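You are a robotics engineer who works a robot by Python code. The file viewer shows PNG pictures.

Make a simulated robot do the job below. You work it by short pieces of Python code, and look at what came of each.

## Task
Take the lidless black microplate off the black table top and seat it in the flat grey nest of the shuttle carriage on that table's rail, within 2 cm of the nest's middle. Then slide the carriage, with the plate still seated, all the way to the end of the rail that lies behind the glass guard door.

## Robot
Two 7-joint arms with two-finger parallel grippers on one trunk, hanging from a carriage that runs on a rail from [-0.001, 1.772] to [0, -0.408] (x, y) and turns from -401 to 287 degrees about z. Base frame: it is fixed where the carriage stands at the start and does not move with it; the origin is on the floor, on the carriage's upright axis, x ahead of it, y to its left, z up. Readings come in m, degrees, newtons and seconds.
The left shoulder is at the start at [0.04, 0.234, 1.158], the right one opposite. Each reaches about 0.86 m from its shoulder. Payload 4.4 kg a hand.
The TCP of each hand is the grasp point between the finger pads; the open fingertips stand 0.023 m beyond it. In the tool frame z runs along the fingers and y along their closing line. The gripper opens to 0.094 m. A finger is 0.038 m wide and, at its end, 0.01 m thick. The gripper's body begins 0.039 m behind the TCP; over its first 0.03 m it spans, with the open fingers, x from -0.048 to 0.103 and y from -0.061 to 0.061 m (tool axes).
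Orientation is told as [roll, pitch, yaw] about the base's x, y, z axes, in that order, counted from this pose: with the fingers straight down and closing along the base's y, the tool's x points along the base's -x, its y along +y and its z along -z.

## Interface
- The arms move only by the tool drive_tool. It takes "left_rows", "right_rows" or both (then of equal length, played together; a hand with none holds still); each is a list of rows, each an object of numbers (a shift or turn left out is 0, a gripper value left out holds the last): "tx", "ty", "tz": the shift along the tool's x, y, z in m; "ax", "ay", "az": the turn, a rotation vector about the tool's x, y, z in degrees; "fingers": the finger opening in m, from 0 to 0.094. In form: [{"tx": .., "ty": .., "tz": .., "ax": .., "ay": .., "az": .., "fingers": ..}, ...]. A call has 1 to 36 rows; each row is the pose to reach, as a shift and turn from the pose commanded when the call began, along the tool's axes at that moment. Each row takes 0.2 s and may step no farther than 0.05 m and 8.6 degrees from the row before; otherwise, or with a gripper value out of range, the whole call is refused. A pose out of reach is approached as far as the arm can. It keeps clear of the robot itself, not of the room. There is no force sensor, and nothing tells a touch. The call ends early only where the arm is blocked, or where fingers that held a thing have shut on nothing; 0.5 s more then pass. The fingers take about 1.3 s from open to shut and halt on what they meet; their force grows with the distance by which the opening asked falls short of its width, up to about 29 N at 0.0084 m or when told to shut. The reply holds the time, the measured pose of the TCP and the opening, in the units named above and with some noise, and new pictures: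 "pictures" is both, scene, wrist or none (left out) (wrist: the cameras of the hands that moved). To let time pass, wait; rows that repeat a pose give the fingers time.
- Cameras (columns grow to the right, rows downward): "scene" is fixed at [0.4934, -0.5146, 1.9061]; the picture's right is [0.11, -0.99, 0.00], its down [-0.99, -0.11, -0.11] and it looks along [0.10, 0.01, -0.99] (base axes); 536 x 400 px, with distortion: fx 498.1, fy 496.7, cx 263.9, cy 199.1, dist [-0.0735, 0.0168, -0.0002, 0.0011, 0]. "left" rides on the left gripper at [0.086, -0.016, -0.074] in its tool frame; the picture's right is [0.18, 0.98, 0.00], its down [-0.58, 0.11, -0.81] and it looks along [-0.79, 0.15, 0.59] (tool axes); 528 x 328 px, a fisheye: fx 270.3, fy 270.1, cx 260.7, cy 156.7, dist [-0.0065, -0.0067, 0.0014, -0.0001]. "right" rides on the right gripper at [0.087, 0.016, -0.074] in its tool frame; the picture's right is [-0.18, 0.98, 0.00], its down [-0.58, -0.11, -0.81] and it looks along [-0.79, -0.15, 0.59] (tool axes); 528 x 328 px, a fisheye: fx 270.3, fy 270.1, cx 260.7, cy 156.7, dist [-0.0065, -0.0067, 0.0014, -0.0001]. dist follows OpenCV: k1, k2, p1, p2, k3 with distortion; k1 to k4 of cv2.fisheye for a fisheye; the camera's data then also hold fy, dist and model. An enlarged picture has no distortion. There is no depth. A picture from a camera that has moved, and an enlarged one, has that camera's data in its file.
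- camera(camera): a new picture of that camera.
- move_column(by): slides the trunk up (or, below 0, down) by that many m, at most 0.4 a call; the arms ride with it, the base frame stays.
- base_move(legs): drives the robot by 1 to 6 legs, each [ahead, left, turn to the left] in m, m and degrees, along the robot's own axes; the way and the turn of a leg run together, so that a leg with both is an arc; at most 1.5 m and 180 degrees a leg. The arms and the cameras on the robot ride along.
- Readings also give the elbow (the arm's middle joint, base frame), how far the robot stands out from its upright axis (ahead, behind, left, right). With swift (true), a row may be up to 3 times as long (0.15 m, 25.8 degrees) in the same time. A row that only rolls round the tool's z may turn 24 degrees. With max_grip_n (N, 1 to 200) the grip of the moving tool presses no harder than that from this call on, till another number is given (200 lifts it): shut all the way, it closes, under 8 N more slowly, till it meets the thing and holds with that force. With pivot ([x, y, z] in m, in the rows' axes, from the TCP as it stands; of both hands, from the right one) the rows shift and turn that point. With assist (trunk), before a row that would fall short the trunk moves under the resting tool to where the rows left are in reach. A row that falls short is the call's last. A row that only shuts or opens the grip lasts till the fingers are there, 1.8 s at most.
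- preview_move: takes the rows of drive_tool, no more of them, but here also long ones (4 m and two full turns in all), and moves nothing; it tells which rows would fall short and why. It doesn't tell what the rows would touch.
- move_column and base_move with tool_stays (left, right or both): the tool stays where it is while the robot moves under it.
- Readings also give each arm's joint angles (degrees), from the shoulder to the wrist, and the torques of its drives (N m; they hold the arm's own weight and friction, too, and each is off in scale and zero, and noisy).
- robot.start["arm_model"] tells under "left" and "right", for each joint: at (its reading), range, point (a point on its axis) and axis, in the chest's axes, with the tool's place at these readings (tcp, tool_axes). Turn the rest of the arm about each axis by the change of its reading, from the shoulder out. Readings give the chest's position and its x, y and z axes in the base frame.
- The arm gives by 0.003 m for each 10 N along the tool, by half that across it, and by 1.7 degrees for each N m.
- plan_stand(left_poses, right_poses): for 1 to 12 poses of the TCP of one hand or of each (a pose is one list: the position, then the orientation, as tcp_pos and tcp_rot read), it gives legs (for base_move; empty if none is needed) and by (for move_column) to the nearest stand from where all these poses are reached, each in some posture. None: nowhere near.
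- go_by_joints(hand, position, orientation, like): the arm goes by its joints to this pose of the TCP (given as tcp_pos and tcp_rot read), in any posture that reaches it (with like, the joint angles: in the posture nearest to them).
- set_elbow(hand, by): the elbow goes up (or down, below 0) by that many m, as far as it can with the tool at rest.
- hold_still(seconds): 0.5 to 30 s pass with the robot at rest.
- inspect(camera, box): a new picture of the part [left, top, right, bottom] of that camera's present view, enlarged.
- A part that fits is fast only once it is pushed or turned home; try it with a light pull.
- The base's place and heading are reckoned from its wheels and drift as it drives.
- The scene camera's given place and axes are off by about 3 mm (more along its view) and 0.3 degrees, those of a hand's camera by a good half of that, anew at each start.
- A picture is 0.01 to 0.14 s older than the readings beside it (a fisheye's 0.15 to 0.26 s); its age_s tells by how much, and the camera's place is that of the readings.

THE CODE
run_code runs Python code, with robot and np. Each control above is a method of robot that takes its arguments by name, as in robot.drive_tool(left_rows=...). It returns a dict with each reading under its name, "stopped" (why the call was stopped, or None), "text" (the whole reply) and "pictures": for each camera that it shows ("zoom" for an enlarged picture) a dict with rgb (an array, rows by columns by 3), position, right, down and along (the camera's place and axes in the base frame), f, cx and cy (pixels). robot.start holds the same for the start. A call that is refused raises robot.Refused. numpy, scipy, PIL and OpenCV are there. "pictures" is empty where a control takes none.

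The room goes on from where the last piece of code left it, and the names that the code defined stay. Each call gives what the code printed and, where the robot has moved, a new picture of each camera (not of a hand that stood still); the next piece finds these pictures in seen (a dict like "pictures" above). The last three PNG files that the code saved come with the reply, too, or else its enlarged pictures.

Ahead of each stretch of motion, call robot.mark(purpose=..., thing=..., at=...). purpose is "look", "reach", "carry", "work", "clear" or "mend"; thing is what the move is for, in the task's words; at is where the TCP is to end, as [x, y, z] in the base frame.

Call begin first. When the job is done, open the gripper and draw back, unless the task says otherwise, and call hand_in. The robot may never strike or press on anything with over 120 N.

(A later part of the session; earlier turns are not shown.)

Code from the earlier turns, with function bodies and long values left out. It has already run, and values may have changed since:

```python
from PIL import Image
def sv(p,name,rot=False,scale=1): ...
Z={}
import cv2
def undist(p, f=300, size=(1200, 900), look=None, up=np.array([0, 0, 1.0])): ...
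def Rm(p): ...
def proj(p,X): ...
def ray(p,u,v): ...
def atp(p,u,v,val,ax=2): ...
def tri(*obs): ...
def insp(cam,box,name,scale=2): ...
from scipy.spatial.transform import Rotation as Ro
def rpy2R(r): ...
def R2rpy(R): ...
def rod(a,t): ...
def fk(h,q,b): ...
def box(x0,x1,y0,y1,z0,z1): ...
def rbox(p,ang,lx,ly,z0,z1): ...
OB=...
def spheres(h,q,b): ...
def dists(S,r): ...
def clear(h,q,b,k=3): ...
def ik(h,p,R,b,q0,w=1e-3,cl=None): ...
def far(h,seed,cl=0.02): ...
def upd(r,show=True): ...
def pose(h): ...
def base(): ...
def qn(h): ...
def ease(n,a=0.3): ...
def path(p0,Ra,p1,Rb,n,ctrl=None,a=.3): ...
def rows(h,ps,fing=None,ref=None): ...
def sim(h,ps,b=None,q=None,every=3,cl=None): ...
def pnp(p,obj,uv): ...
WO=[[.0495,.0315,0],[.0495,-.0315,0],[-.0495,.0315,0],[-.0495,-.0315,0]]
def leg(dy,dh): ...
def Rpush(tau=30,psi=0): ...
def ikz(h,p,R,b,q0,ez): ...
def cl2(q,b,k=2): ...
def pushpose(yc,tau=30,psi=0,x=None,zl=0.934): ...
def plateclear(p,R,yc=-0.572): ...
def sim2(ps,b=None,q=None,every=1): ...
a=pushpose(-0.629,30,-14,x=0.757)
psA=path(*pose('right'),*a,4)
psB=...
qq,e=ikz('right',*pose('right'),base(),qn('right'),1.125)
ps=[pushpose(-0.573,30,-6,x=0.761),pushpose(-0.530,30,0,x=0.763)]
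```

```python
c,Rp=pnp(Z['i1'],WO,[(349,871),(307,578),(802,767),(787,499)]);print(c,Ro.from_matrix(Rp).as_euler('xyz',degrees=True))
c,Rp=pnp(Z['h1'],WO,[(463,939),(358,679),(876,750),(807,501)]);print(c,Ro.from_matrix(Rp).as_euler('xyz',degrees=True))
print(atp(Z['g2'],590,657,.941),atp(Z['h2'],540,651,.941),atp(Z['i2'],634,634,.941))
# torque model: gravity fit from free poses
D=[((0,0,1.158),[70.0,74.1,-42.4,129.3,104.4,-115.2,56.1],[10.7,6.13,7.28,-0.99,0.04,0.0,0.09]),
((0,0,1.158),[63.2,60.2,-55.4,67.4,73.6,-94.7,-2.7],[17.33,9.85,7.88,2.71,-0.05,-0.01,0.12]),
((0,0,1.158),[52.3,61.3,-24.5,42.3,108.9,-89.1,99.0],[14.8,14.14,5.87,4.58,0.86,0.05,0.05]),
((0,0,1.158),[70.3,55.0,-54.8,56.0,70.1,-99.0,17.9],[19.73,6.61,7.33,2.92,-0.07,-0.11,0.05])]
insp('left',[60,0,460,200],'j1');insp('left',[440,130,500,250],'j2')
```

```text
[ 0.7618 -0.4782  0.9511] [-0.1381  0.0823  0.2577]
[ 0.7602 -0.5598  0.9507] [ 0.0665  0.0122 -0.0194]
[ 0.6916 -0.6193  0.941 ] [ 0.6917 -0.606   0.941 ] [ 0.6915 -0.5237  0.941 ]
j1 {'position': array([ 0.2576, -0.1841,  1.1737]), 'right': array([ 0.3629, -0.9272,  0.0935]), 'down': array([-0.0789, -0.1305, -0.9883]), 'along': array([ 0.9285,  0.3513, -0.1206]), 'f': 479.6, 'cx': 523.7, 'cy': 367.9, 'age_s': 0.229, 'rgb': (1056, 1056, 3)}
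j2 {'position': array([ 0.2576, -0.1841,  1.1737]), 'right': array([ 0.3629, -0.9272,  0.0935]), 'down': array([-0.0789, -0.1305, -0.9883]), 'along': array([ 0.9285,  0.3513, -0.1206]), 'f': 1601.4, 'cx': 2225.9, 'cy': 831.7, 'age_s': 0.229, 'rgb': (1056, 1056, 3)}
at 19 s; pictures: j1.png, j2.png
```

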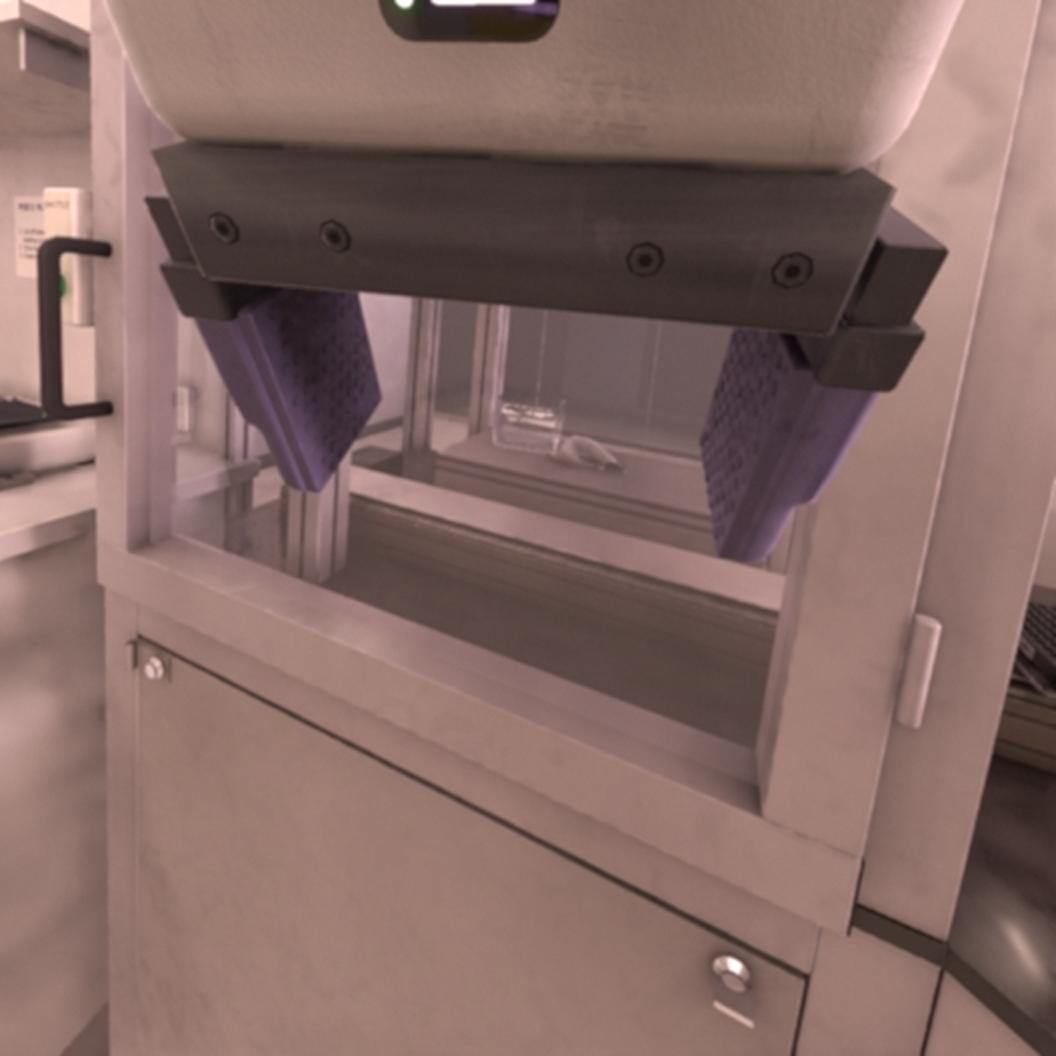

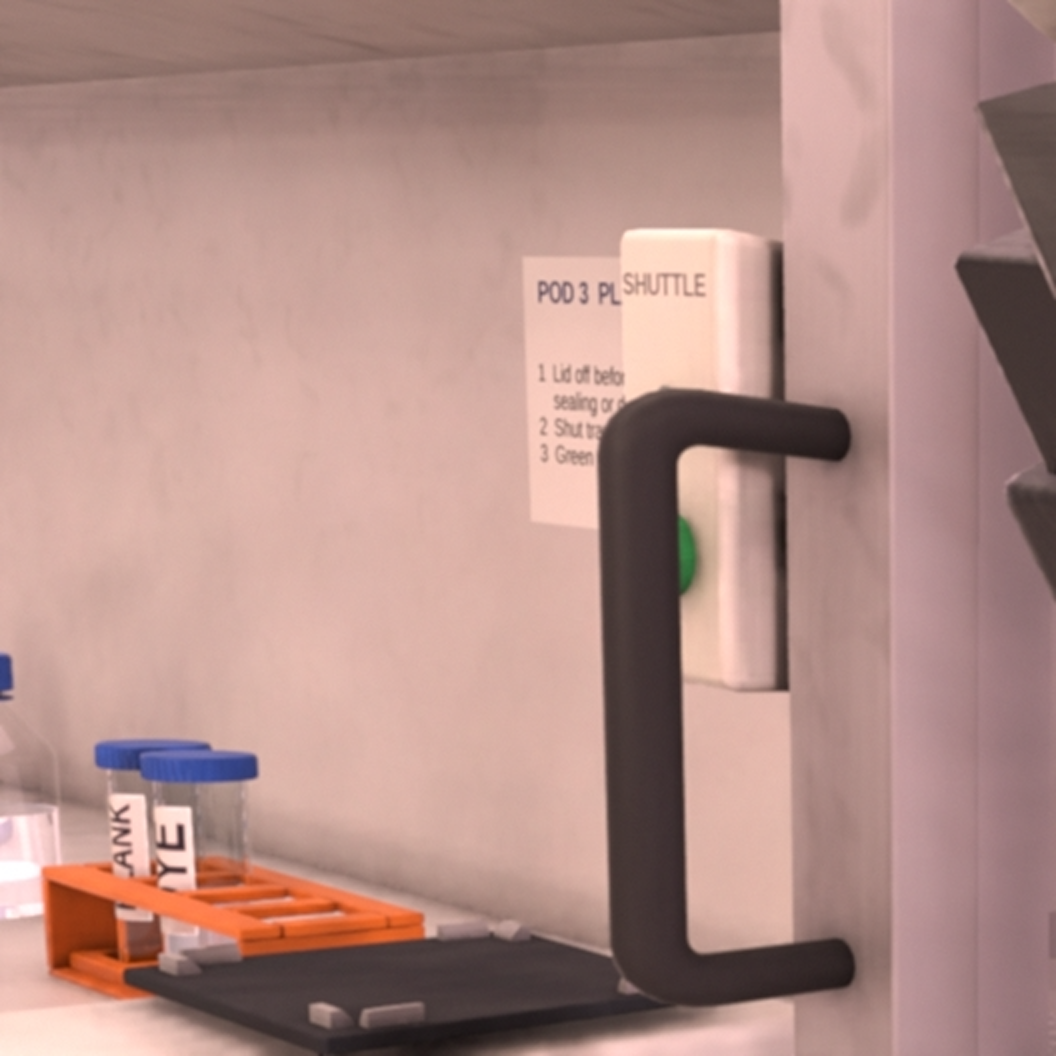

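```python
ps=[pushpose(-0.495,30,0,x=0.763,zl=.935),pushpose(-0.405,30,0,x=0.763,zl=.935)]
robot.mark(purpose='work',thing='shuttle carriage',at=ps[-1][0].tolist())
r=upd(robot.drive_tool(right_rows=rows('right',ps),swift=True));print(ps[-1][0])
insp('right',[100,0,430,200],'k1');insp('scene',[140,60,270,175],'k2');insp('right',[0,0,528,328],'k3')
```

```text
time_s: 20.9
left_tcp_pos: [0.364, -0.1444, 1.1512]
left_tcp_rot: [-0.3, -29.8, 12.2]
left_width: 0.094
left_joint angles: [106.9, 14.3, -80.6, 124.2, 81.7, -97.0, 99.4]
left_joint torques: [16.28, -0.62, 7.53, -1.67, -0.46, -0.17, 0.22]
left_elbow: [0.2537, 0.1646, 1.271]
right_tcp_pos: [0.7673, -0.4194, 0.9624]
right_tcp_rot: [0.0, 60.1, -90.1]
right_width: 0.094
right_joint angles: [53.9, 44.4, -28.1, 51.2, 107.2, -83.8, 103.1]
right_joint torques: [20.44, 9.77, 5.76, 5.36, 0.79, 0.16, 0.04]
right_elbow: [0.4437, -0.6038, 1.0177]
right joints allow a turn about the tool's z of: [70.0, -270.0]
trunk travel left (down, up): [-0.295, 0.475]
robot x, y, heading: [-0.0022, -0.2598, 22.3]
stands out: [0.714, 0.094, 0.368, 0.629]
chest position: [-0.001, -0.2595, 1.1592]
chest axes: [[0.9259, 0.3778, 0.0], [-0.3778, 0.9259, 0.0], [0.0, 0.0, 1.0]]
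[ 0.763 -0.42   0.963]
k1 {'position': array([ 0.7826, -0.4407,  1.0737]), 'right': array([-0.9828,  0.0935,  0.1594]), 'down': array([0.1103, 0.9889, 0.1004]), 'along': array([-0.1482,  0.1163, -0.9821]), 'f': 641.2, 'cx': 546.1, 'cy': 333.9, 'age_s': 0.151, 'rgb': (1056, 1056, 3)}
k2 {'position': array([ 0.4934, -0.5146,  1.9061]), 'right': array([ 0.107 , -0.9943,  0.    ]), 'down': array([-0.9887, -0.1064, -0.1054]), 'along': array([ 0.1048,  0.0113, -0.9944]), 'f': 3372.8, 'cx': 939.9, 'cy': 955.3, 'age_s': 0.047, 'rgb': (792, 1072, 3)}
k3 {'position': array([ 0.7826, -0.4407,  1.0737]), 'right': array([-0.9828,  0.0935,  0.1594]), 'down': array([0.1103, 0.9889, 0.1004]), 'along': array([-0.1482,  0.1163, -0.9821]), 'f': 246.2, 'cx': 526.9, 'cy': 526.9, 'age_s': 0.151, 'rgb': (1056, 1056, 3)}
at 21 s; pictures: scene, right, k1.png, k2.png, k3.png
```

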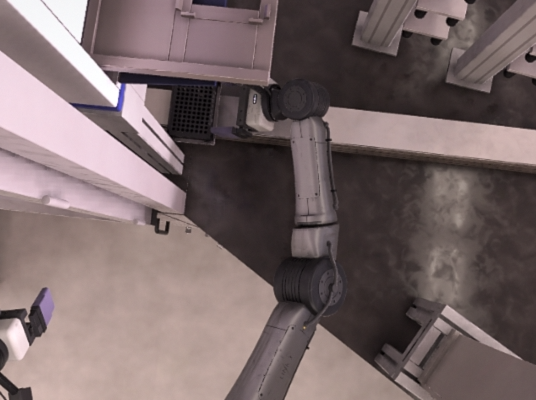

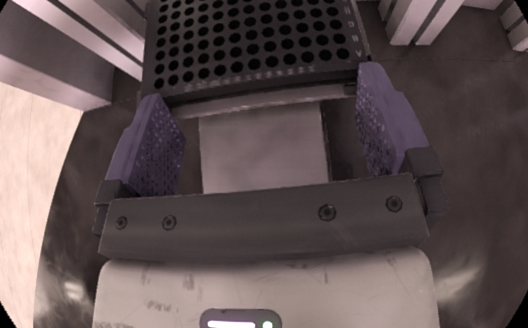

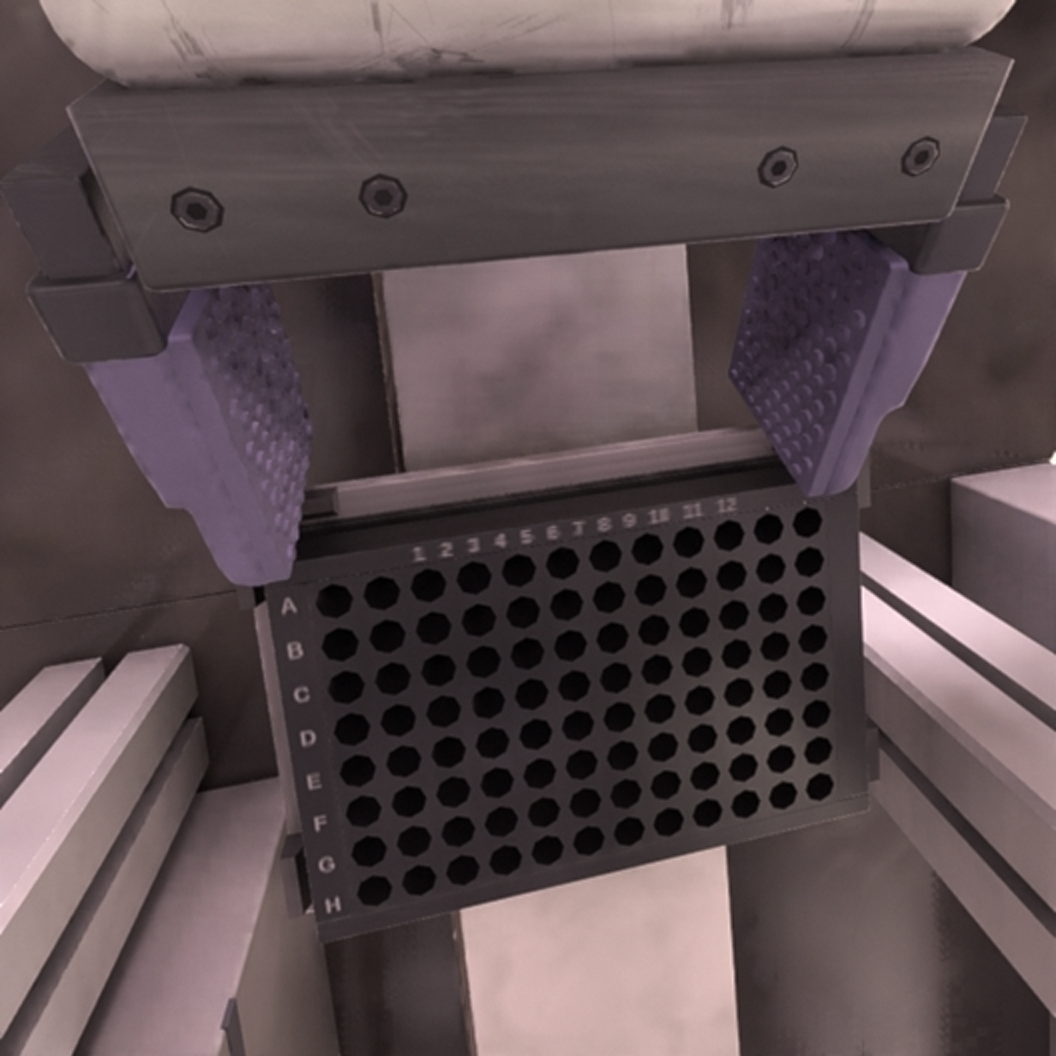

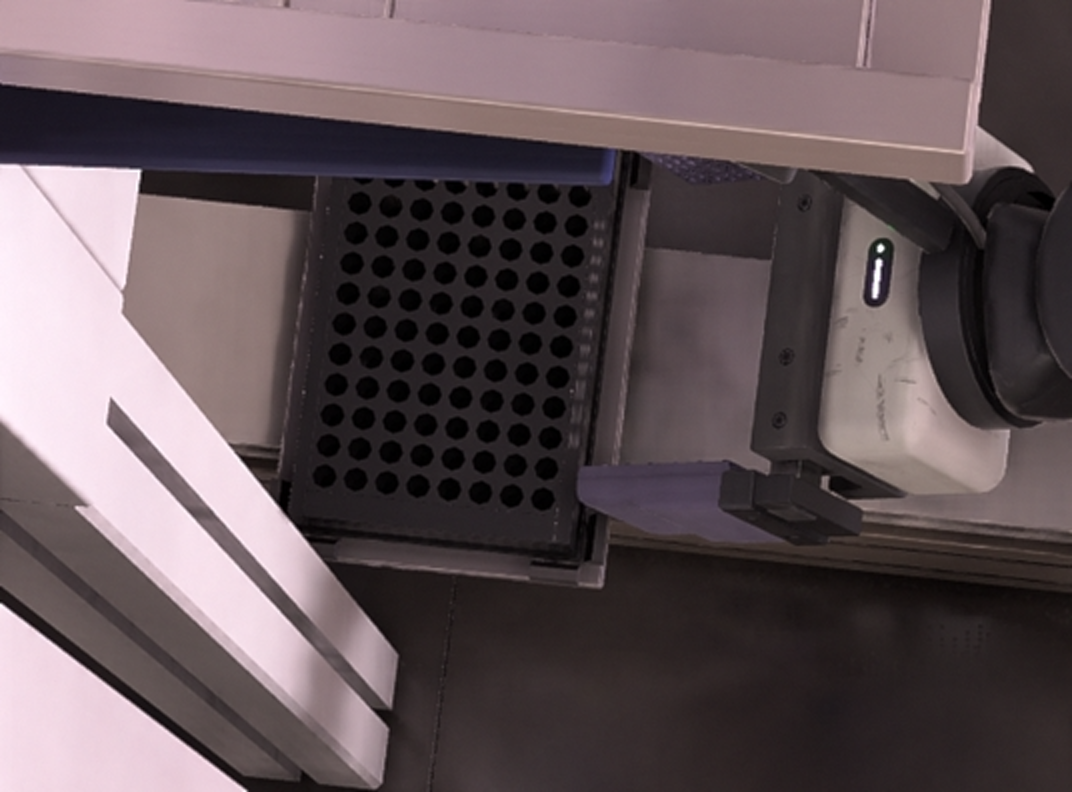

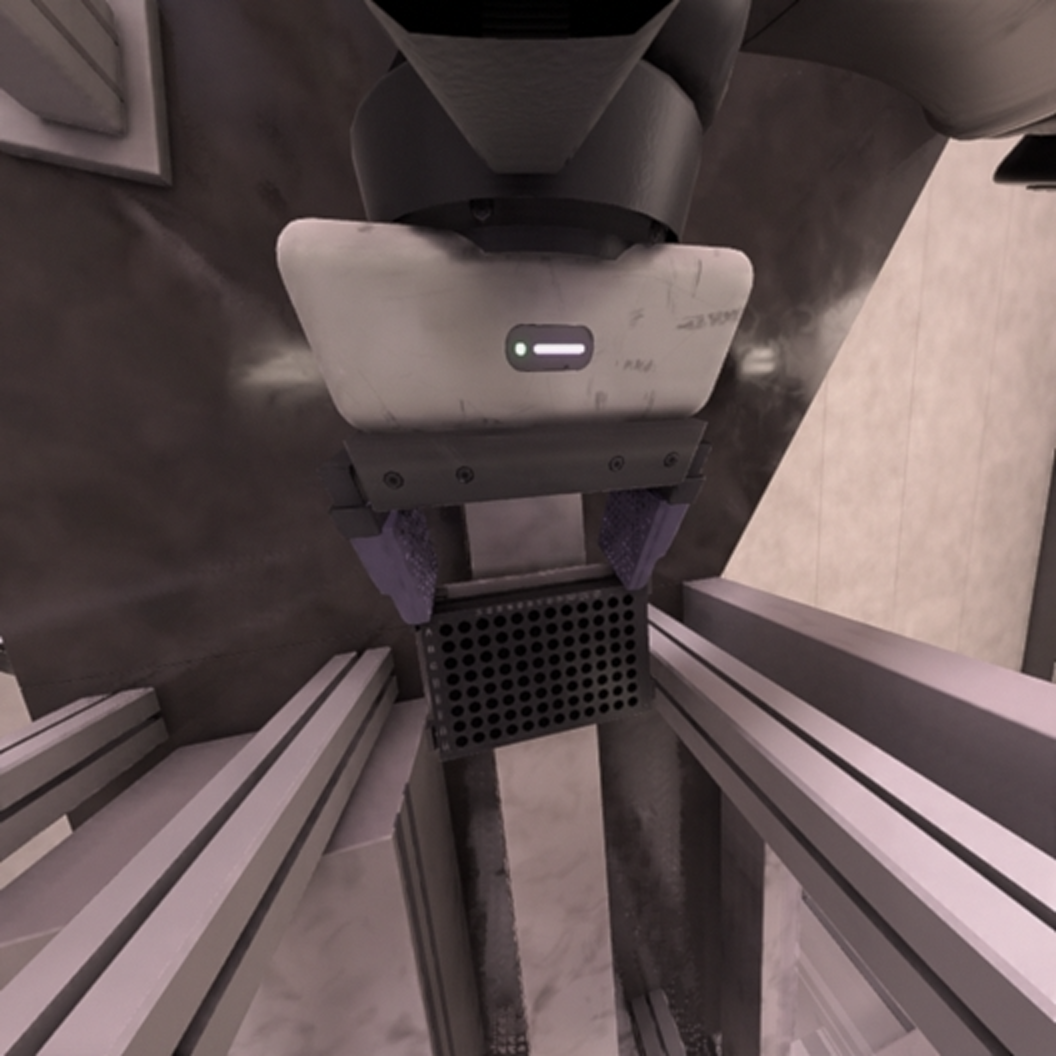

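```python
K=Z['k1']
print('midpost',atp(K,187,646,.86),atp(K,208,762,.86),'gpost',atp(K,951,479,.86))
K=Z['k3'];print('shelf',atp(K,393,838,.956),atp(K,430,1050,.956),atp(K,422,699,.86),'post2',atp(K,628,996,.86),atp(K,664,992,.86))
print('mpost',atp(Z['i1'],762,851,.86),atp(Z['i1'],858,827,.86))
S=insp('scene',[200,60,400,330],'m1')
q=qn('right');p,R,P=fk('right',q,base());print(p,P)
im=S['rgb'].copy()
SS,rr,*_=spheres('right',q,base())
for s,r_ in zip(SS,rr):
    u=proj(S,s)[0];cv2.circle(im,(int(u[0]),int(u[1])),int(r_*S['f']/((s-S['position'])@S['along'])),(0,255,0),1)
for s in P:
    u=proj(S,s)[0];cv2.circle(im,(int(u[0]),int(u[1])),3,(255,0,0),-1)
Image.fromarray(im).save('m1.png')
```

```text
midpost [ 0.8779 -0.3267  0.86  ] [ 0.8775 -0.2852  0.86  ] gpost [ 0.5975 -0.3414  0.86  ]
shelf [ 0.8483 -0.2764  0.956 ] [ 0.8495 -0.132   0.956 ] [ 0.8584 -0.2733  0.86  ] post2 [0.682 0.16  0.86 ] [0.6347 0.1778 0.86  ]
mpost [ 0.6805 -0.3273  0.86  ] [ 0.639  -0.3275  0.86  ]
m1 {'position': array([ 0.4934, -0.5146,  1.9061]), 'right': array([ 0.107 , -0.9943,  0.    ]), 'down': array([-0.9887, -0.1064, -0.1054]), 'along': array([ 0.1048,  0.0113, -0.9944]), 'f': 1440.6, 'cx': 430.7, 'cy': 407.9, 'age_s': 0.047, 'rgb': (792, 1072, 3)}
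[ 0.7666 -0.4186  0.9621] [[ 0.098  -0.3938  1.1592]
 [ 0.1256 -0.4613  1.1592]
 [ 0.2153 -0.5097  1.1119]
 [ 0.4435 -0.6032  1.0177]
 [ 0.552  -0.6043  1.012 ]
 [ 0.7664 -0.559   1.043 ]
 [ 0.7666 -0.5113  1.0155]]
at 21 s; pictures: m1.png
```

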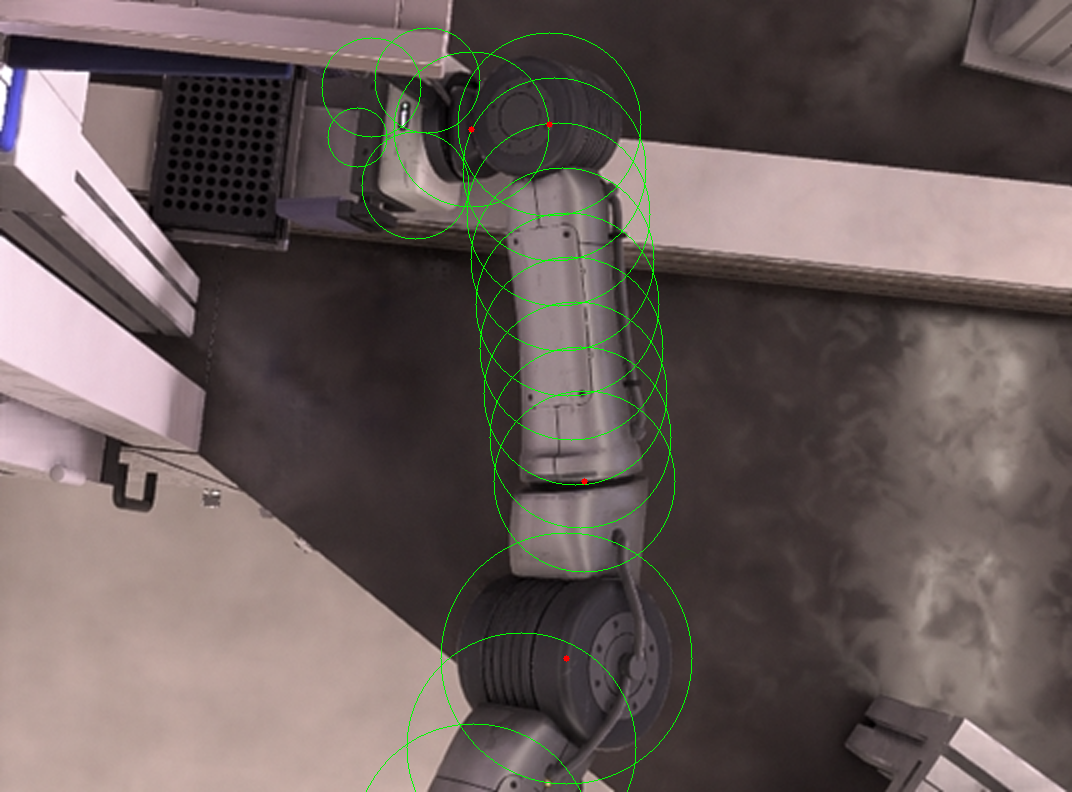

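```python
OB['inner']=box(.848,1.3,-.278,.17,.86,.958)
def spheres(h,q,b):
    p,R,P=fk(h,q,b);S=[];r=[]
    for t in np.linspace(0,1,7): S.append(P[1]+(P[3]-P[1])*t);r.append(.06+.015*(t==1)+.009*(t==0))
    for t in np.linspace(0,1,9): S.append(P[4]+(P[5]-P[4])*t);r.append(.044-.006*t if t<1 else .05)
    S.append(P[6]);r.append(.045)
    for l,rr in [((0,.033,-.065),.03),((0,-.033,-.065),.03),((.088,.016*(1 if h=='right' else -1),-.075),.022),((0,0,-.02),.02)]: S.append(p+R@l);r.append(rr)
    for y in(-.052,.052):
        for x in(-.014,.014): S.append(p+R@[x,y,.018]);r.append(.005)
    return np.array(S),np.array(r),p,R,P
def deep(y): return pushpose(y,30,np.interp(y,[-.27,-.12,-.07],[0,14,17]),zl=.935)
qa=sim2([deep(y) for y in np.arange(-.39,-.289,.02)],every=5)
qb=sim2([deep(y) for y in np.arange(-.28,-.169,.02)],q=qa,every=2)
for yb,hd,zz in [(-.395,45,1.158),(-.395,55,1.158),(-.395,65,1.158)]:
    q=qa;b1=np.array(base());print(yb,hd)
    for t in np.linspace(0,1,9)[1:]:
        b=b1+(np.array([yb,hd,zz])-b1)*t;q,e=ik('right',*deep(-.29),b,q)
    print(q.round(),fk('right',q,b)[2][3],cl2(q,b))
    q,e=ikz('right',*deep(-.29),b,q,1.05)
    sim2([deep(y) for y in np.arange(-.29,-.069,.02)],b=b,q=q,every=3)
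```

```text
0 [ 0.763 -0.405  0.963] [ 53.  44. -28.  54. 107. -82. 105.] 0.0 [ 0.4423 -0.6019  1.0138] [(0.058, 'mpost', 22), (0.078, 'midpost', 24)]
5 [ 0.763 -0.305  0.963] [ 56.  36. -32.  56. 102. -76. 111.] 0.0 [ 0.4563 -0.5524  1.0058] [(0.025, 'mpost', 21), (0.029, 'inner', 24)]
0 [ 0.763 -0.295  0.963] [ 56.  36. -32.  56. 102. -75. 112.] 0.0 [ 0.4578 -0.5465  1.0057] [(0.025, 'mpost', 18), (0.029, 'inner', 24)]
2 [ 0.7637 -0.2577  0.963 ] [ 59.  31. -34.  51. 101. -76. 110.] 0.0 [ 0.4671 -0.5153  1.0119] [(0.023, 'mpost', 18), (0.028, 'inner', 23)]
4 [ 0.7647 -0.2212  0.963 ] [ 63.  26. -35.  44. 100. -78. 106.] 0.0 [ 0.4761 -0.4781  1.0248] [(0.027, 'mpost', 18), (0.028, 'inner', 23)]
5 [ 0.7652 -0.2029  0.963 ] [ 65.  23. -36.  39. 100. -79. 103.] 0.0 [ 0.4799 -0.4572  1.0341] [(0.017, 'mpost', 12), (0.026, 'inner', 17)]
-0.395 45
[ 34.  58. -20.  77. 106. -59. 125.] [ 0.5137 -0.6527  1.0014] [(0.025, 'mpost', 21), (0.029, 'inner', 24)]
Traceback (most recent call last):
  File "code37", line 20, in <module>
    sim2([deep(y) for y in np.arange(-.29,-.069,.02)],b=b,q=q,every=3)
    ~~~~^^^^^^^^^^^^^^^^^^^^^^^^^^^^^^^^^^^^^^^^^^^^^^^^^^^^^^^^^^^^^^
  File "code31", line 2, in sim2
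    b=b or base();q=qn('right') if q is None else q
      ^^^^^^^^^^^
ValueError: The truth value of an array with more than one element is ambiguous. Use a.any() or a.all()
at 21 s; pictures: none, as the robot has not moved
```

```python
for yb,hd,zz in [(-.395,45,1.158),(-.395,55,1.158),(-.395,63,1.158)]:
    q=qa;b1=np.array(base());print(yb,hd)
    for t in np.linspace(0,1,9)[1:]:
        b=tuple(b1+(np.array([yb,hd,zz])-b1)*t);q,e=ik('right',*deep(-.29),b,q)
    print(q.round(),fk('right',q,b)[2][3],cl2(q,b))
    sim2([deep(y) for y in np.arange(-.29,-.069,.02)][1:],b=b,q=q,every=3)
    q,e=ikz('right',*deep(-.29),b,q,1.05);print('  elbow up')
    sim2([deep(y) for y in np.arange(-.29,-.069,.02)][1:],b=b,q=q,every=3)
```

```text
-0.395 45
[ 34.  58. -20.  77. 106. -59. 125.] [ 0.5137 -0.6527  1.0014] [(0.025, 'mpost', 21), (0.029, 'inner', 24)]
0 [ 0.763 -0.285  0.963] [ 37.  56. -22.  76. 104. -59. 127.] 0.0 [ 0.5177 -0.6368  0.9983] [(0.021, 'mpost', 18), (0.028, 'inner', 23)]
3 [ 0.7645 -0.2303  0.963 ] [ 46.  48. -26.  68. 102. -65. 122.] 0.0 [ 0.5301 -0.5777  0.9962] [(0.026, 'mpost', 18), (0.028, 'inner', 23)]
6 [ 0.7659 -0.1754  0.963 ] [ 54.  40. -30.  56. 100. -70. 116.] 0.0 [ 0.5374 -0.5135  1.0067] [(0.024, 'inner', 17), (0.026, 'mpost', 12)]
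9 [ 0.7671 -0.1194  0.963 ] [ 64.  31. -32.  39.  99. -74. 107.] 0.0 [ 0.537  -0.4412  1.0345] [(-0.021, 'mpost', 10), (0.018, 'gpost', 7)]
10 [ 0.7674 -0.1005  0.963 ] [ 68.  27. -33.  30.  99. -75. 102.] 0.0 [ 0.5338 -0.4121  1.0519] [(-0.036, 'mpost', 9), (-0.003, 'gpost', 7)]
  elbow up
0 [ 0.763 -0.285  0.963] [ 46.  63. -43.  76. 118. -49. 122.] 0.0 [ 0.5307 -0.6555  1.0455] [(0.021, 'mpost', 18), (0.028, 'inner', 23)]
3 [ 0.7645 -0.2303  0.963 ] [ 53.  55. -46.  68. 116. -56. 119.] 0.0 [ 0.5432 -0.5972  1.0352] [(0.026, 'mpost', 18), (0.028, 'inner', 23)]
6 [ 0.7659 -0.1754  0.963 ] [ 60.  45. -47.  56. 115. -62. 113.] 0.0 [ 0.5495 -0.531   1.0361] [(0.024, 'inner', 17), (0.032, 'mpost', 12)]
9 [ 0.7671 -0.1194  0.963 ] [ 67.  35. -49.  39. 114. -68. 105.] 0.0 [ 0.5457 -0.4532  1.052 ] [(-0.012, 'mpost', 10), (0.02, 'inner', 17)]
10 [ 0.7674 -0.1005  0.963 ] [ 70.  30. -49.  30. 114. -71. 101.] 0.0 [ 0.5403 -0.4207  1.0639] [(-0.03, 'mpost', 9), (0.006, 'gpost', 6)]
-0.395 55
[  2.  71.   3.  84. 118. -51. 122.] [ 0.526  -0.6705  1.0387] [(0.025, 'mpost', 21), (0.029, 'inner', 24)]
0 [ 0.763 -0.285  0.963] [  9.  69.  -3.  84. 115. -51. 125.] 0.0 [ 0.5311 -0.6556  1.0316] [(0.021, 'mpost', 18), (0.028, 'inner', 23)]
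3 [ 0.7645 -0.2303  0.963 ] [ 26.  62. -13.  77. 109. -59. 123.] 0.0 [ 0.545  -0.5965  1.0087] [(0.026, 'mpost', 18), (0.028, 'inner', 23)]
6 [ 0.7659 -0.1754  0.963 ] [ 39.  54. -19.  68. 105. -66. 119.] 0.0 [ 0.5544 -0.5323  1.0009] [(0.024, 'inner', 17), (0.033, 'mpost', 12)]
9 [ 0.7671 -0.1194  0.963 ] [ 50.  47. -24.  56. 102. -71. 114.] 0.0 [ 0.558  -0.4654  1.0079] [(-0.006, 'mpost', 10), (0.02, 'inner', 17)]
10 [ 0.7674 -0.1005  0.963 ] [ 53.  44. -25.  51. 101. -72. 112.] 0.0 [ 0.5576 -0.4423  1.0137] [(-0.02, 'mpost', 9), (0.02, 'inner', 17)]
  elbow up
0 [ 0.763 -0.285  0.963] [  9.  71.  -5.  84. 117. -50. 124.] 0.0 [ 0.5334 -0.6582  1.0411] [(0.021, 'mpost', 18), (0.028, 'inner', 23)]
3 [ 0.7645 -0.2303  0.963 ] [ 27.  63. -15.  77. 111. -58. 123.] 0.0 [ 0.5468 -0.5992  1.0146] [(0.026, 'mpost', 18), (0.028, 'inner', 23)]
6 [ 0.7659 -0.1754  0.963 ] [ 40.  55. -21.  68. 106. -65. 119.] 0.0 [ 0.556  -0.5349  1.005 ] [(0.024, 'inner', 17), (0.033, 'mpost', 12)]
9 [ 0.7671 -0.1194  0.963 ] [ 50.  47. -26.  56. 103. -70. 114.] 0.0 [ 0.5594 -0.4675  1.0108] [(-0.005, 'mpost', 10), (0.02, 'inner', 17)]
10 [ 0.7674 -0.1005  0.963 ] [ 54.  44. -27.  51. 102. -72. 112.] 0.0 [ 0.5589 -0.4443  1.0162] [(-0.019, 'mpost', 9), (0.02, 'inner', 17)]
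-0.395 63
[-23.  63.  37.  88. 111. -58. 125.] [ 0.5143 -0.6543  1.0061] [(0.025, 'mpost', 22), (0.029, 'inner', 24)]
0 [ 0.763 -0.285  0.963] [-20.  64.  32.  88. 111. -56. 126.] 0.0 [ 0.5229 -0.6449  1.0113] [(0.021, 'mpost', 18), (0.028, 'inner', 23)]
3 [ 0.7645 -0.2303  0.963 ] [ -2.  67.  13.  82. 113. -57. 123.] 0.0 [ 0.5482 -0.6009  1.0174] [(0.026, 'mpost', 18), (0.028, 'inner', 23)]
6 [ 0.7659 -0.1754  0.963 ] [ 19.  63.  -1.  74. 109. -64. 120.] 0.0 [ 0.5617 -0.5407  1.0046] [(0.024, 'inner', 17), (0.034, 'midpost', 15)]
9 [ 0.7671 -0.1194  0.963 ] [ 35.  56. -10.  64. 104. -70. 117.] 0.0 [ 0.5676 -0.4746  0.9995] [(0.0, 'mpost', 10), (0.02, 'inner', 17)]
10 [ 0.7674 -0.1005  0.963 ] [ 39.  54. -13.  61. 103. -71. 115.] 0.0 [ 0.5681 -0.4522  1.0009] [(-0.013, 'mpost', 9), (0.02, 'inner', 17)]
  elbow up
0 [ 0.763 -0.285  0.963] [-33.  72.  33.  88. 123. -47. 120.] 0.0 [ 0.5341 -0.6584  1.059 ] [(0.021, 'mpost', 18), (0.028, 'inner', 23)]
3 [ 0.7645 -0.2303  0.963 ] [ -7.  76.   6.  82. 128. -48. 116.] 0.0 [ 0.5611 -0.6132  1.0697] [(0.026, 'mpost', 18), (0.028, 'inner', 23)]
6 [ 0.7659 -0.1754  0.963 ] [ 20.  68. -11.  74. 118. -58. 117.] 0.0 [ 0.5706 -0.5524  1.033 ] [(0.024, 'inner', 17), (0.034, 'midpost', 15)]
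9 [ 0.7671 -0.1194  0.963 ] [ 36.  60. -19.  64. 111. -66. 115.] 0.0 [ 0.5749 -0.485   1.0174] [(0.006, 'mpost', 10), (0.02, 'inner', 17)]
10 [ 0.7674 -0.1005  0.963 ] [ 41.  57. -21.  61. 109. -67. 114.] 0.0 [ 0.5751 -0.4621  1.0165] [(-0.006, 'mpost', 9), (0.02, 'inner', 17)]
at 21 s; pictures: none, as the robot has not moved
```

```python
def fkpose(h):
    p,R,P=fk(h,qn(h),base());pm,Rr=pose(h);return (p+pm)/2,R
def deep(y): return pushpose(y,30,np.interp(y,[-.27,-.12,-.07],[0,16,20]),zl=.935,x=np.interp(y,[-.27,-.1],[.766,.768]))
ps=[deep(-.404+s*.114) for s in ease(8,.2)]
robot.mark(purpose='work',thing='shuttle carriage',at=ps[-1][0].tolist())
r=upd(robot.drive_tool(right_rows=rows('right',ps)));print(ps[-1][0])
insp('right',[100,0,430,200],'n1');insp('left',[100,0,300,120],'n2')
```

```text
time_s: 23.5
left_tcp_pos: [0.364, -0.1443, 1.1512]
left_tcp_rot: [-0.3, -29.8, 12.2]
left_width: 0.094
left_joint angles: [107.0, 14.3, -80.4, 124.1, 81.9, -97.1, 99.3]
left_joint torques: [16.38, -0.07, 7.14, -1.88, -0.47, -0.17, 0.15]
left_elbow: [0.2479, 0.1612, 1.2716]
right_tcp_pos: [0.764, -0.3049, 0.9628]
right_tcp_rot: [-0.1, 59.9, -90.1]
right_width: 0.094
right_joint angles: [56.2, 36.9, -33.1, 55.9, 103.3, -75.3, 111.3]
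right_joint torques: [21.96, 7.77, 6.52, 5.57, 0.84, 0.33, 0.06]
right_elbow: [0.4603, -0.5516, 1.0051]
right joints allow a turn about the tool's z of: [60.0, -280.0]
trunk travel left (down, up): [-0.295, 0.475]
robot x, y, heading: [-0.0022, -0.2597, 22.3]
stands out: [0.754, 0.094, 0.368, 0.532]
chest position: [-0.0007, -0.2595, 1.1562]
chest axes: [[0.9258, 0.3779, 0.0], [-0.3779, 0.9258, 0.0], [0.0, 0.0, 1.0]]
[ 0.766 -0.305  0.963]
n1 {'position': array([ 0.7795, -0.3264,  1.0756]), 'right': array([-0.9829,  0.0916,  0.1599]), 'down': array([0.1088, 0.9888, 0.1025]), 'along': array([-0.1487,  0.1182, -0.9818]), 'f': 641.2, 'cx': 546.1, 'cy': 333.9, 'age_s': 0.18, 'rgb': (1056, 1056, 3)}
n2 {'position': array([ 0.2575, -0.1841,  1.1737]), 'right': array([ 0.3629, -0.9272,  0.0936]), 'down': array([-0.0789, -0.1307, -0.9883]), 'along': array([ 0.9285,  0.3512, -0.1207]), 'f': 1100.4, 'cx': 181.70000000000005, 'cy': 24.90000000000009, 'age_s': 0.204, 'rgb': (1056, 1056, 3)}
at 24 s; pictures: scene, right, n1.png, n2.png
```

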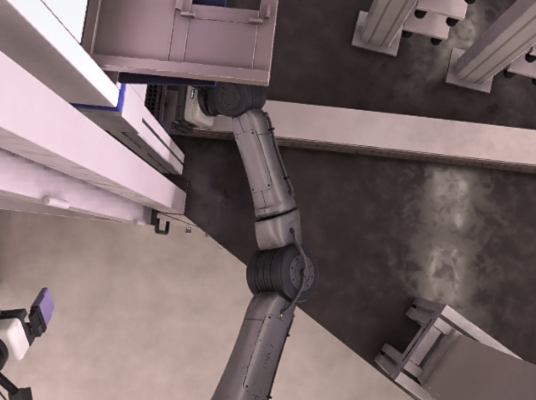

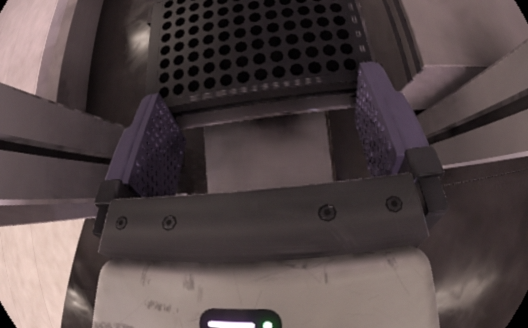

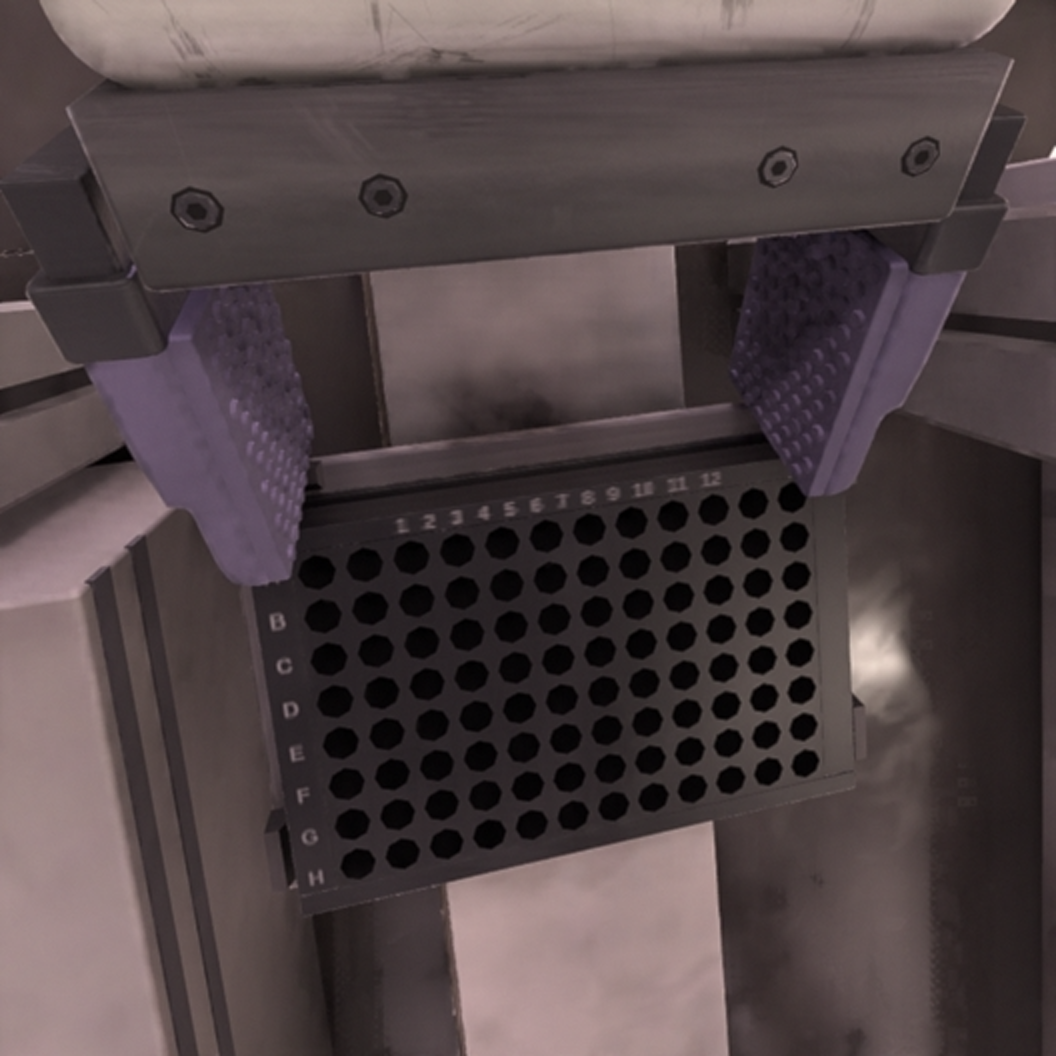

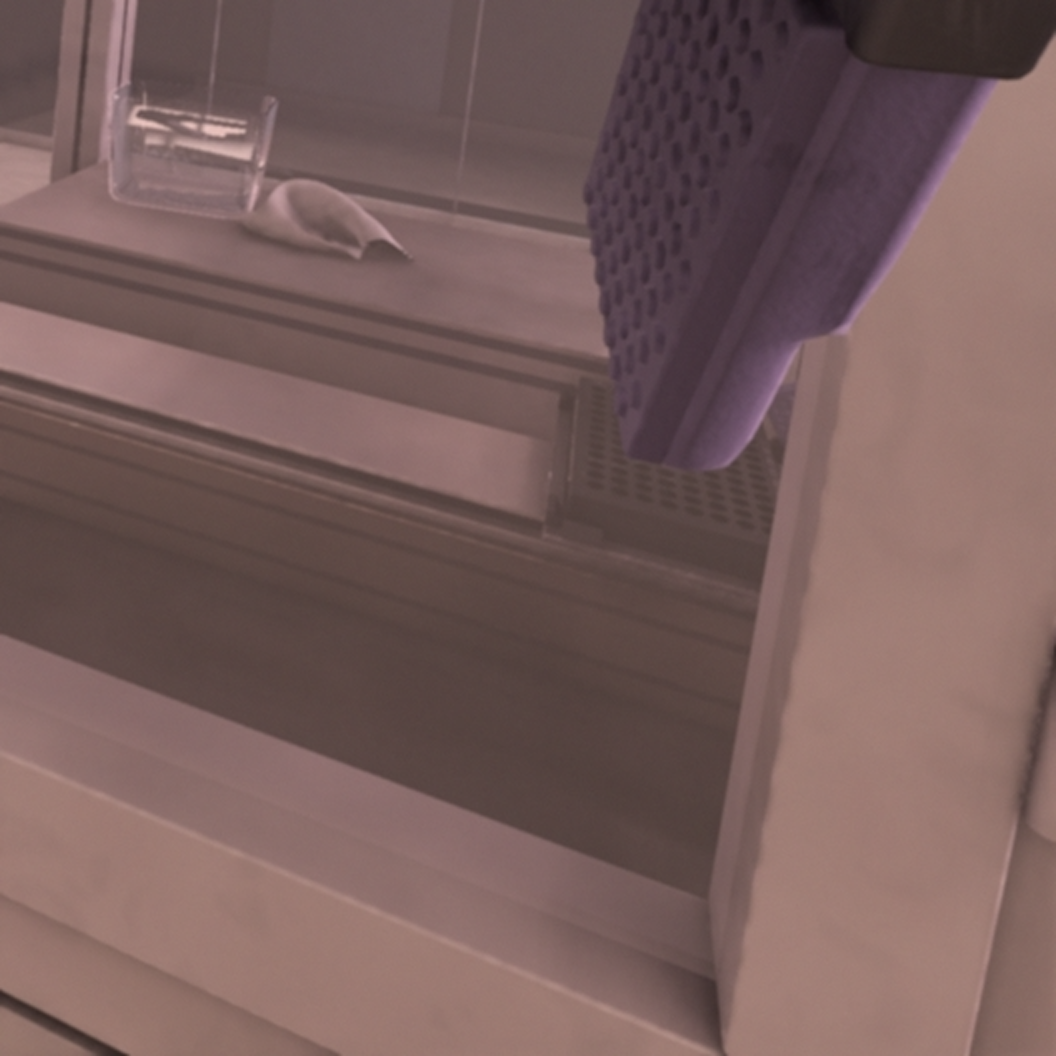

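```python
for ez,hd,ym in [(1.10,58,-.22),(1.10,64,-.22),(1.13,64,-.22)]:
    print(ez,hd)
    q,e=ikz('right',*pose('right'),base(),qn('right'),ez)
    q=sim2([deep(y) for y in np.linspace(-.28,ym,4)],q=q,every=9);b1=np.array(base())
    for t in np.linspace(0,1,9)[1:]:
        b=tuple(b1+(np.array([-.40,hd,1.157])-b1)*t);q,e=ik('right',*deep(ym),b,q)
    print(q.round(),fk('right',q,b)[2][3],cl2(q,b))
    sim2([deep(y) for y in np.arange(-.20,-.079,.02)],b=b,q=q,every=1)
```

```text
1.1 58
0 [ 0.766 -0.295  0.963] [ 78.  45. -88.  55. 147. -58.  98.] 0.0 [ 0.4778 -0.5795  1.0994] [(0.026, 'inner', 24), (0.027, 'mpost', 18)]
3 [ 0.7666 -0.2401  0.963 ] [ 79.  36. -87.  46. 147. -62.  96.] 0.0 [ 0.4912 -0.5246  1.0965] [(0.025, 'inner', 23), (0.028, 'mpost', 18)]
[ 72.  82. -88.  79. 153. -40. 102.] [ 0.5728 -0.6171  1.1324] [(0.025, 'inner', 23), (0.028, 'mpost', 18)]
0 [ 0.7668 -0.2221  0.963 ] [ 73.  79. -88.  76. 152. -42. 101.] 0.0 [ 0.5782 -0.6     1.1281] [(0.026, 'inner', 17), (0.03, 'mpost', 18)]
1 [ 0.7671 -0.204   0.963 ] [ 73.  76. -88.  73. 152. -44. 101.] 0.0 [ 0.5829 -0.582   1.124 ] [(0.024, 'inner', 17), (0.035, 'mpost', 18)]
2 [ 0.7673 -0.1859  0.963 ] [ 74.  73. -87.  70. 151. -46. 100.] 0.0 [ 0.5868 -0.5629  1.1202] [(0.023, 'inner', 17), (0.031, 'midpost', 15)]
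3 [ 0.7675 -0.1678  0.963 ] [ 74.  70. -87.  66. 151. -49.  99.] 0.0 [ 0.5898 -0.5427  1.1165] [(0.021, 'inner', 17), (0.026, 'midpost', 15)]
4 [ 0.7678 -0.1496  0.963 ] [ 75.  67. -87.  62. 151. -52.  98.] 0.0 [ 0.5918 -0.5213  1.113 ] [(0.02, 'inner', 17), (0.021, 'midpost', 15)]
5 [ 0.768 -0.131  0.963] [ 76.  63. -87.  58. 151. -54.  98.] 0.0 [ 0.5926 -0.4995  1.11  ] [(0.018, 'midpost', 15), (0.019, 'inner', 17)]
6 [ 0.768  -0.1123  0.963 ] [ 76.  60. -87.  54. 151. -56.  97.] 0.0 [ 0.5921 -0.4764  1.1072] [(0.013, 'mpost', 10), (0.018, 'inner', 17)]
1.1 64
0 [ 0.766 -0.295  0.963] [ 78.  45. -88.  55. 147. -58.  98.] 0.0 [ 0.4778 -0.5795  1.0994] [(0.026, 'inner', 24), (0.027, 'mpost', 18)]
3 [ 0.7666 -0.2401  0.963 ] [ 79.  36. -87.  46. 147. -62.  96.] 0.0 [ 0.4912 -0.5246  1.0965] [(0.025, 'inner', 23), (0.028, 'mpost', 18)]
[ 70.  91. -90.  82. 159. -39.  97.] [ 0.5747 -0.6118  1.1494] [(0.025, 'inner', 23), (0.028, 'mpost', 18)]
0 [ 0.7668 -0.2221  0.963 ] [ 71.  89. -89.  80. 158. -40.  97.] 0.0 [ 0.5808 -0.5961  1.144 ] [(0.026, 'inner', 17), (0.03, 'mpost', 18)]
1 [ 0.7671 -0.204   0.963 ] [ 71.  86. -89.  77. 157. -43.  97.] 0.0 [ 0.5862 -0.5794  1.1389] [(0.024, 'inner', 17), (0.035, 'mpost', 18)]
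2 [ 0.7673 -0.1859  0.963 ] [ 72.  83. -88.  74. 156. -45.  97.] 0.0 [ 0.591  -0.5618  1.1339] [(0.023, 'inner', 17), (0.031, 'midpost', 15)]
3 [ 0.7675 -0.1678  0.963 ] [ 73.  80. -88.  71. 155. -47.  97.] 0.0 [ 0.5951 -0.5431  1.1293] [(0.021, 'inner', 17), (0.026, 'midpost', 15)]
4 [ 0.7678 -0.1496  0.963 ] [ 73.  77. -88.  68. 155. -50.  96.] 0.0 [ 0.5983 -0.5233  1.1249] [(0.02, 'inner', 17), (0.021, 'midpost', 15)]
5 [ 0.768 -0.131  0.963] [ 74.  74. -88.  64. 154. -52.  96.] 0.0 [ 0.6004 -0.5032  1.1209] [(0.018, 'midpost', 15), (0.019, 'inner', 17)]
6 [ 0.768  -0.1123  0.963 ] [ 75.  70. -88.  60. 154. -54.  96.] 0.0 [ 0.6015 -0.4822  1.1173] [(0.018, 'inner', 17), (0.018, 'mpost', 10)]
1.13 64
0 [ 0.766 -0.295  0.963] [  86.   44. -105.   55.  162.  -55.   91.] 0.0 [ 0.4828 -0.5749  1.129 ] [(0.026, 'inner', 24), (0.027, 'mpost', 18)]
3 [ 0.7666 -0.2401  0.963 ] [  85.   36. -104.   46.  163.  -60.   90.] 0.0 [ 0.4951 -0.5207  1.1224] [(0.025, 'inner', 23), (0.028, 'mpost', 18)]
[  89.   91. -108.   82.  158.  -39.   97.] [ 0.5744 -0.6126  1.1469] [(0.025, 'inner', 23), (0.028, 'mpost', 18)]
0 [ 0.7668 -0.2221  0.963 ] [  89.   89. -108.   80.  159.  -40.   96.] 0.0 [ 0.5811 -0.5953  1.1466] [(0.026, 'inner', 17), (0.03, 'mpost', 18)]
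1 [ 0.7671 -0.204   0.963 ] [  89.   86. -108.   77.  160.  -42.   95.] 0.0 [ 0.5872 -0.5772  1.1461] [(0.024, 'inner', 17), (0.035, 'mpost', 18)]
2 [ 0.7673 -0.1859  0.963 ] [  89.   83. -108.   74.  161.  -44.   94.] 0.0 [ 0.5924 -0.5584  1.1454] [(0.023, 'inner', 17), (0.031, 'midpost', 15)]
3 [ 0.7675 -0.1678  0.963 ] [  88.   80. -108.   71.  162.  -46.   93.] 0.0 [ 0.5968 -0.5387  1.1443] [(0.021, 'inner', 17), (0.026, 'midpost', 15)]
4 [ 0.7678 -0.1496  0.963 ] [  88.   76. -107.   68.  163.  -48.   92.] 0.0 [ 0.6001 -0.5182  1.1427] [(0.02, 'inner', 17), (0.021, 'midpost', 15)]
5 [ 0.768 -0.131  0.963] [  87.   73. -107.   64.  164.  -50.   91.] 0.0 [ 0.6023 -0.4976  1.1409] [(0.018, 'midpost', 15), (0.019, 'inner', 17)]
6 [ 0.768  -0.1123  0.963 ] [  86.   70. -106.   60.  164.  -52.   90.] 0.0 [ 0.6033 -0.4765  1.1377] [(0.017, 'mpost', 9), (0.018, 'inner', 17)]
at 24 s; pictures: none, as the robot has not moved
```

```python
print('free floor to',atp(Z['k3'],1028,600,0),atp(Z['k3'],1050,350,0))
robot.mark(purpose='work',thing='shuttle carriage',at=deep(-.09)[0].tolist())
r=upd(robot.set_elbow(hand='right',by=0.09),False);print(r['stopped'],r['right_elbow'],r['right_joint angles'],r['right_tcp_pos'])
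q=qn('right');b1=np.array(base());worst=1
for t in np.linspace(0,1,9)[1:]:
    b=tuple(b1+(np.array([-.40,58,1.157])-b1)*t);q,e=ik('right',*pose('right'),b,q);print(q.round(),fk('right',q,b)[2][3],cl2(q,b,4),clear('left',qn('left'),b,1));worst=min(worst,cl2(q,b)[0][0])
if r['stopped'] is None and worst>0.018:
    r=upd(robot.base_move(legs=[leg(-.40-b1[0],58-b1[1])],tool_stays='right'))
```

```text
free floor to [-2.8356  0.5857  0.    ] [-2.692  -1.0343  0.    ]
None [0.4718, -0.5895, 1.093] [75.8, 46.3, -82.9, 56.0, 143.4, -58.5, 99.3] [0.7637, -0.3054, 0.9624]
[ 75.  53. -83.  62. 144. -55. 101.] [ 0.4843 -0.6075  1.0954] [(0.026, 'mpost', 21), (0.029, 'inner', 24), (0.056, 'midpost', 24), (0.104, 'gpost', 18)] [(0.12, 'door', 21)]
[ 74.  59. -83.  67. 144. -52. 102.] [ 0.4952 -0.6238  1.0994] [(0.026, 'mpost', 21), (0.029, 'inner', 24), (0.056, 'midpost', 24), (0.104, 'gpost', 18)] [(0.129, 'door', 21)]
[ 73.  65. -83.  71. 145. -49. 103.] [ 0.5057 -0.6372  1.1044] [(0.026, 'mpost', 21), (0.029, 'inner', 24), (0.056, 'midpost', 24), (0.104, 'gpost', 18)] [(0.14, 'door', 21)]
[ 71.  70. -83.  75. 146. -46. 104.] [ 0.5158 -0.6481  1.1106] [(0.026, 'mpost', 21), (0.029, 'inner', 24), (0.056, 'midpost', 24), (0.104, 'gpost', 18)] [(0.154, 'door', 21)]
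[ 70.  76. -83.  78. 147. -43. 104.] [ 0.5254 -0.6568  1.1181] [(0.026, 'mpost', 21), (0.029, 'inner', 24), (0.056, 'midpost', 24), (0.104, 'gpost', 18)] [(0.169, 'door', 21)]
[ 68.  81. -83.  81. 150. -40. 103.] [ 0.5343 -0.6632  1.1271] [(0.026, 'mpost', 21), (0.029, 'inner', 24), (0.056, 'midpost', 24), (0.104, 'gpost', 18)] [(0.187, 'door', 21)]
[ 66.  86. -83.  84. 153. -38. 101.] [ 0.5426 -0.6674  1.1377] [(0.026, 'mpost', 21), (0.029, 'inner', 24), (0.056, 'midpost', 24), (0.104, 'gpost', 18)] [(0.207, 'door', 21)]
[ 65.  91. -85.  86. 157. -36.  98.] [ 0.5502 -0.6694  1.1495] [(0.026, 'mpost', 21), (0.029, 'inner', 24), (0.056, 'midpost', 24), (0.104, 'gpost', 18)] [(0.228, 'door', 21)]
time_s: 31.0
left_tcp_pos: [0.2256, -0.0935, 1.1509]
left_tcp_rot: [-0.1, -29.8, 48.4]
left_width: 0.094
left_joint angles: [107.0, 14.3, -80.5, 124.1, 81.8, -97.1, 99.3]
left_joint torques: [16.69, -0.46, 7.22, -2.01, -0.49, -0.14, 0.15]
left_elbow: [-0.0457, 0.0911, 1.2703]
right_tcp_pos: [0.762, -0.3033, 0.9625]
right_tcp_rot: [0.5, 60.1, -89.4]
right_width: 0.094
right_joint angles: [61.2, 91.2, -80.8, 85.8, 157.6, -35.6, 98.0]
right_joint torques: [8.27, 11.47, 9.57, 0.11, 0.51, 0.18, 0.04]
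right_elbow: [0.55, -0.6717, 1.15]
trunk travel left (down, up): [-0.295, 0.475]
robot x, y, heading: [-0.0041, -0.4021, 58.0]
stands out: [0.539, 0.094, 0.368, 0.734]
chest position: [-0.001, -0.3997, 1.1585]
chest axes: [[0.5265, 0.8501, -0.0002], [-0.8501, 0.5265, 0.0005], [0.0005, -0.0001, 1.0]]
at 31 s; pictures: scene, left
```

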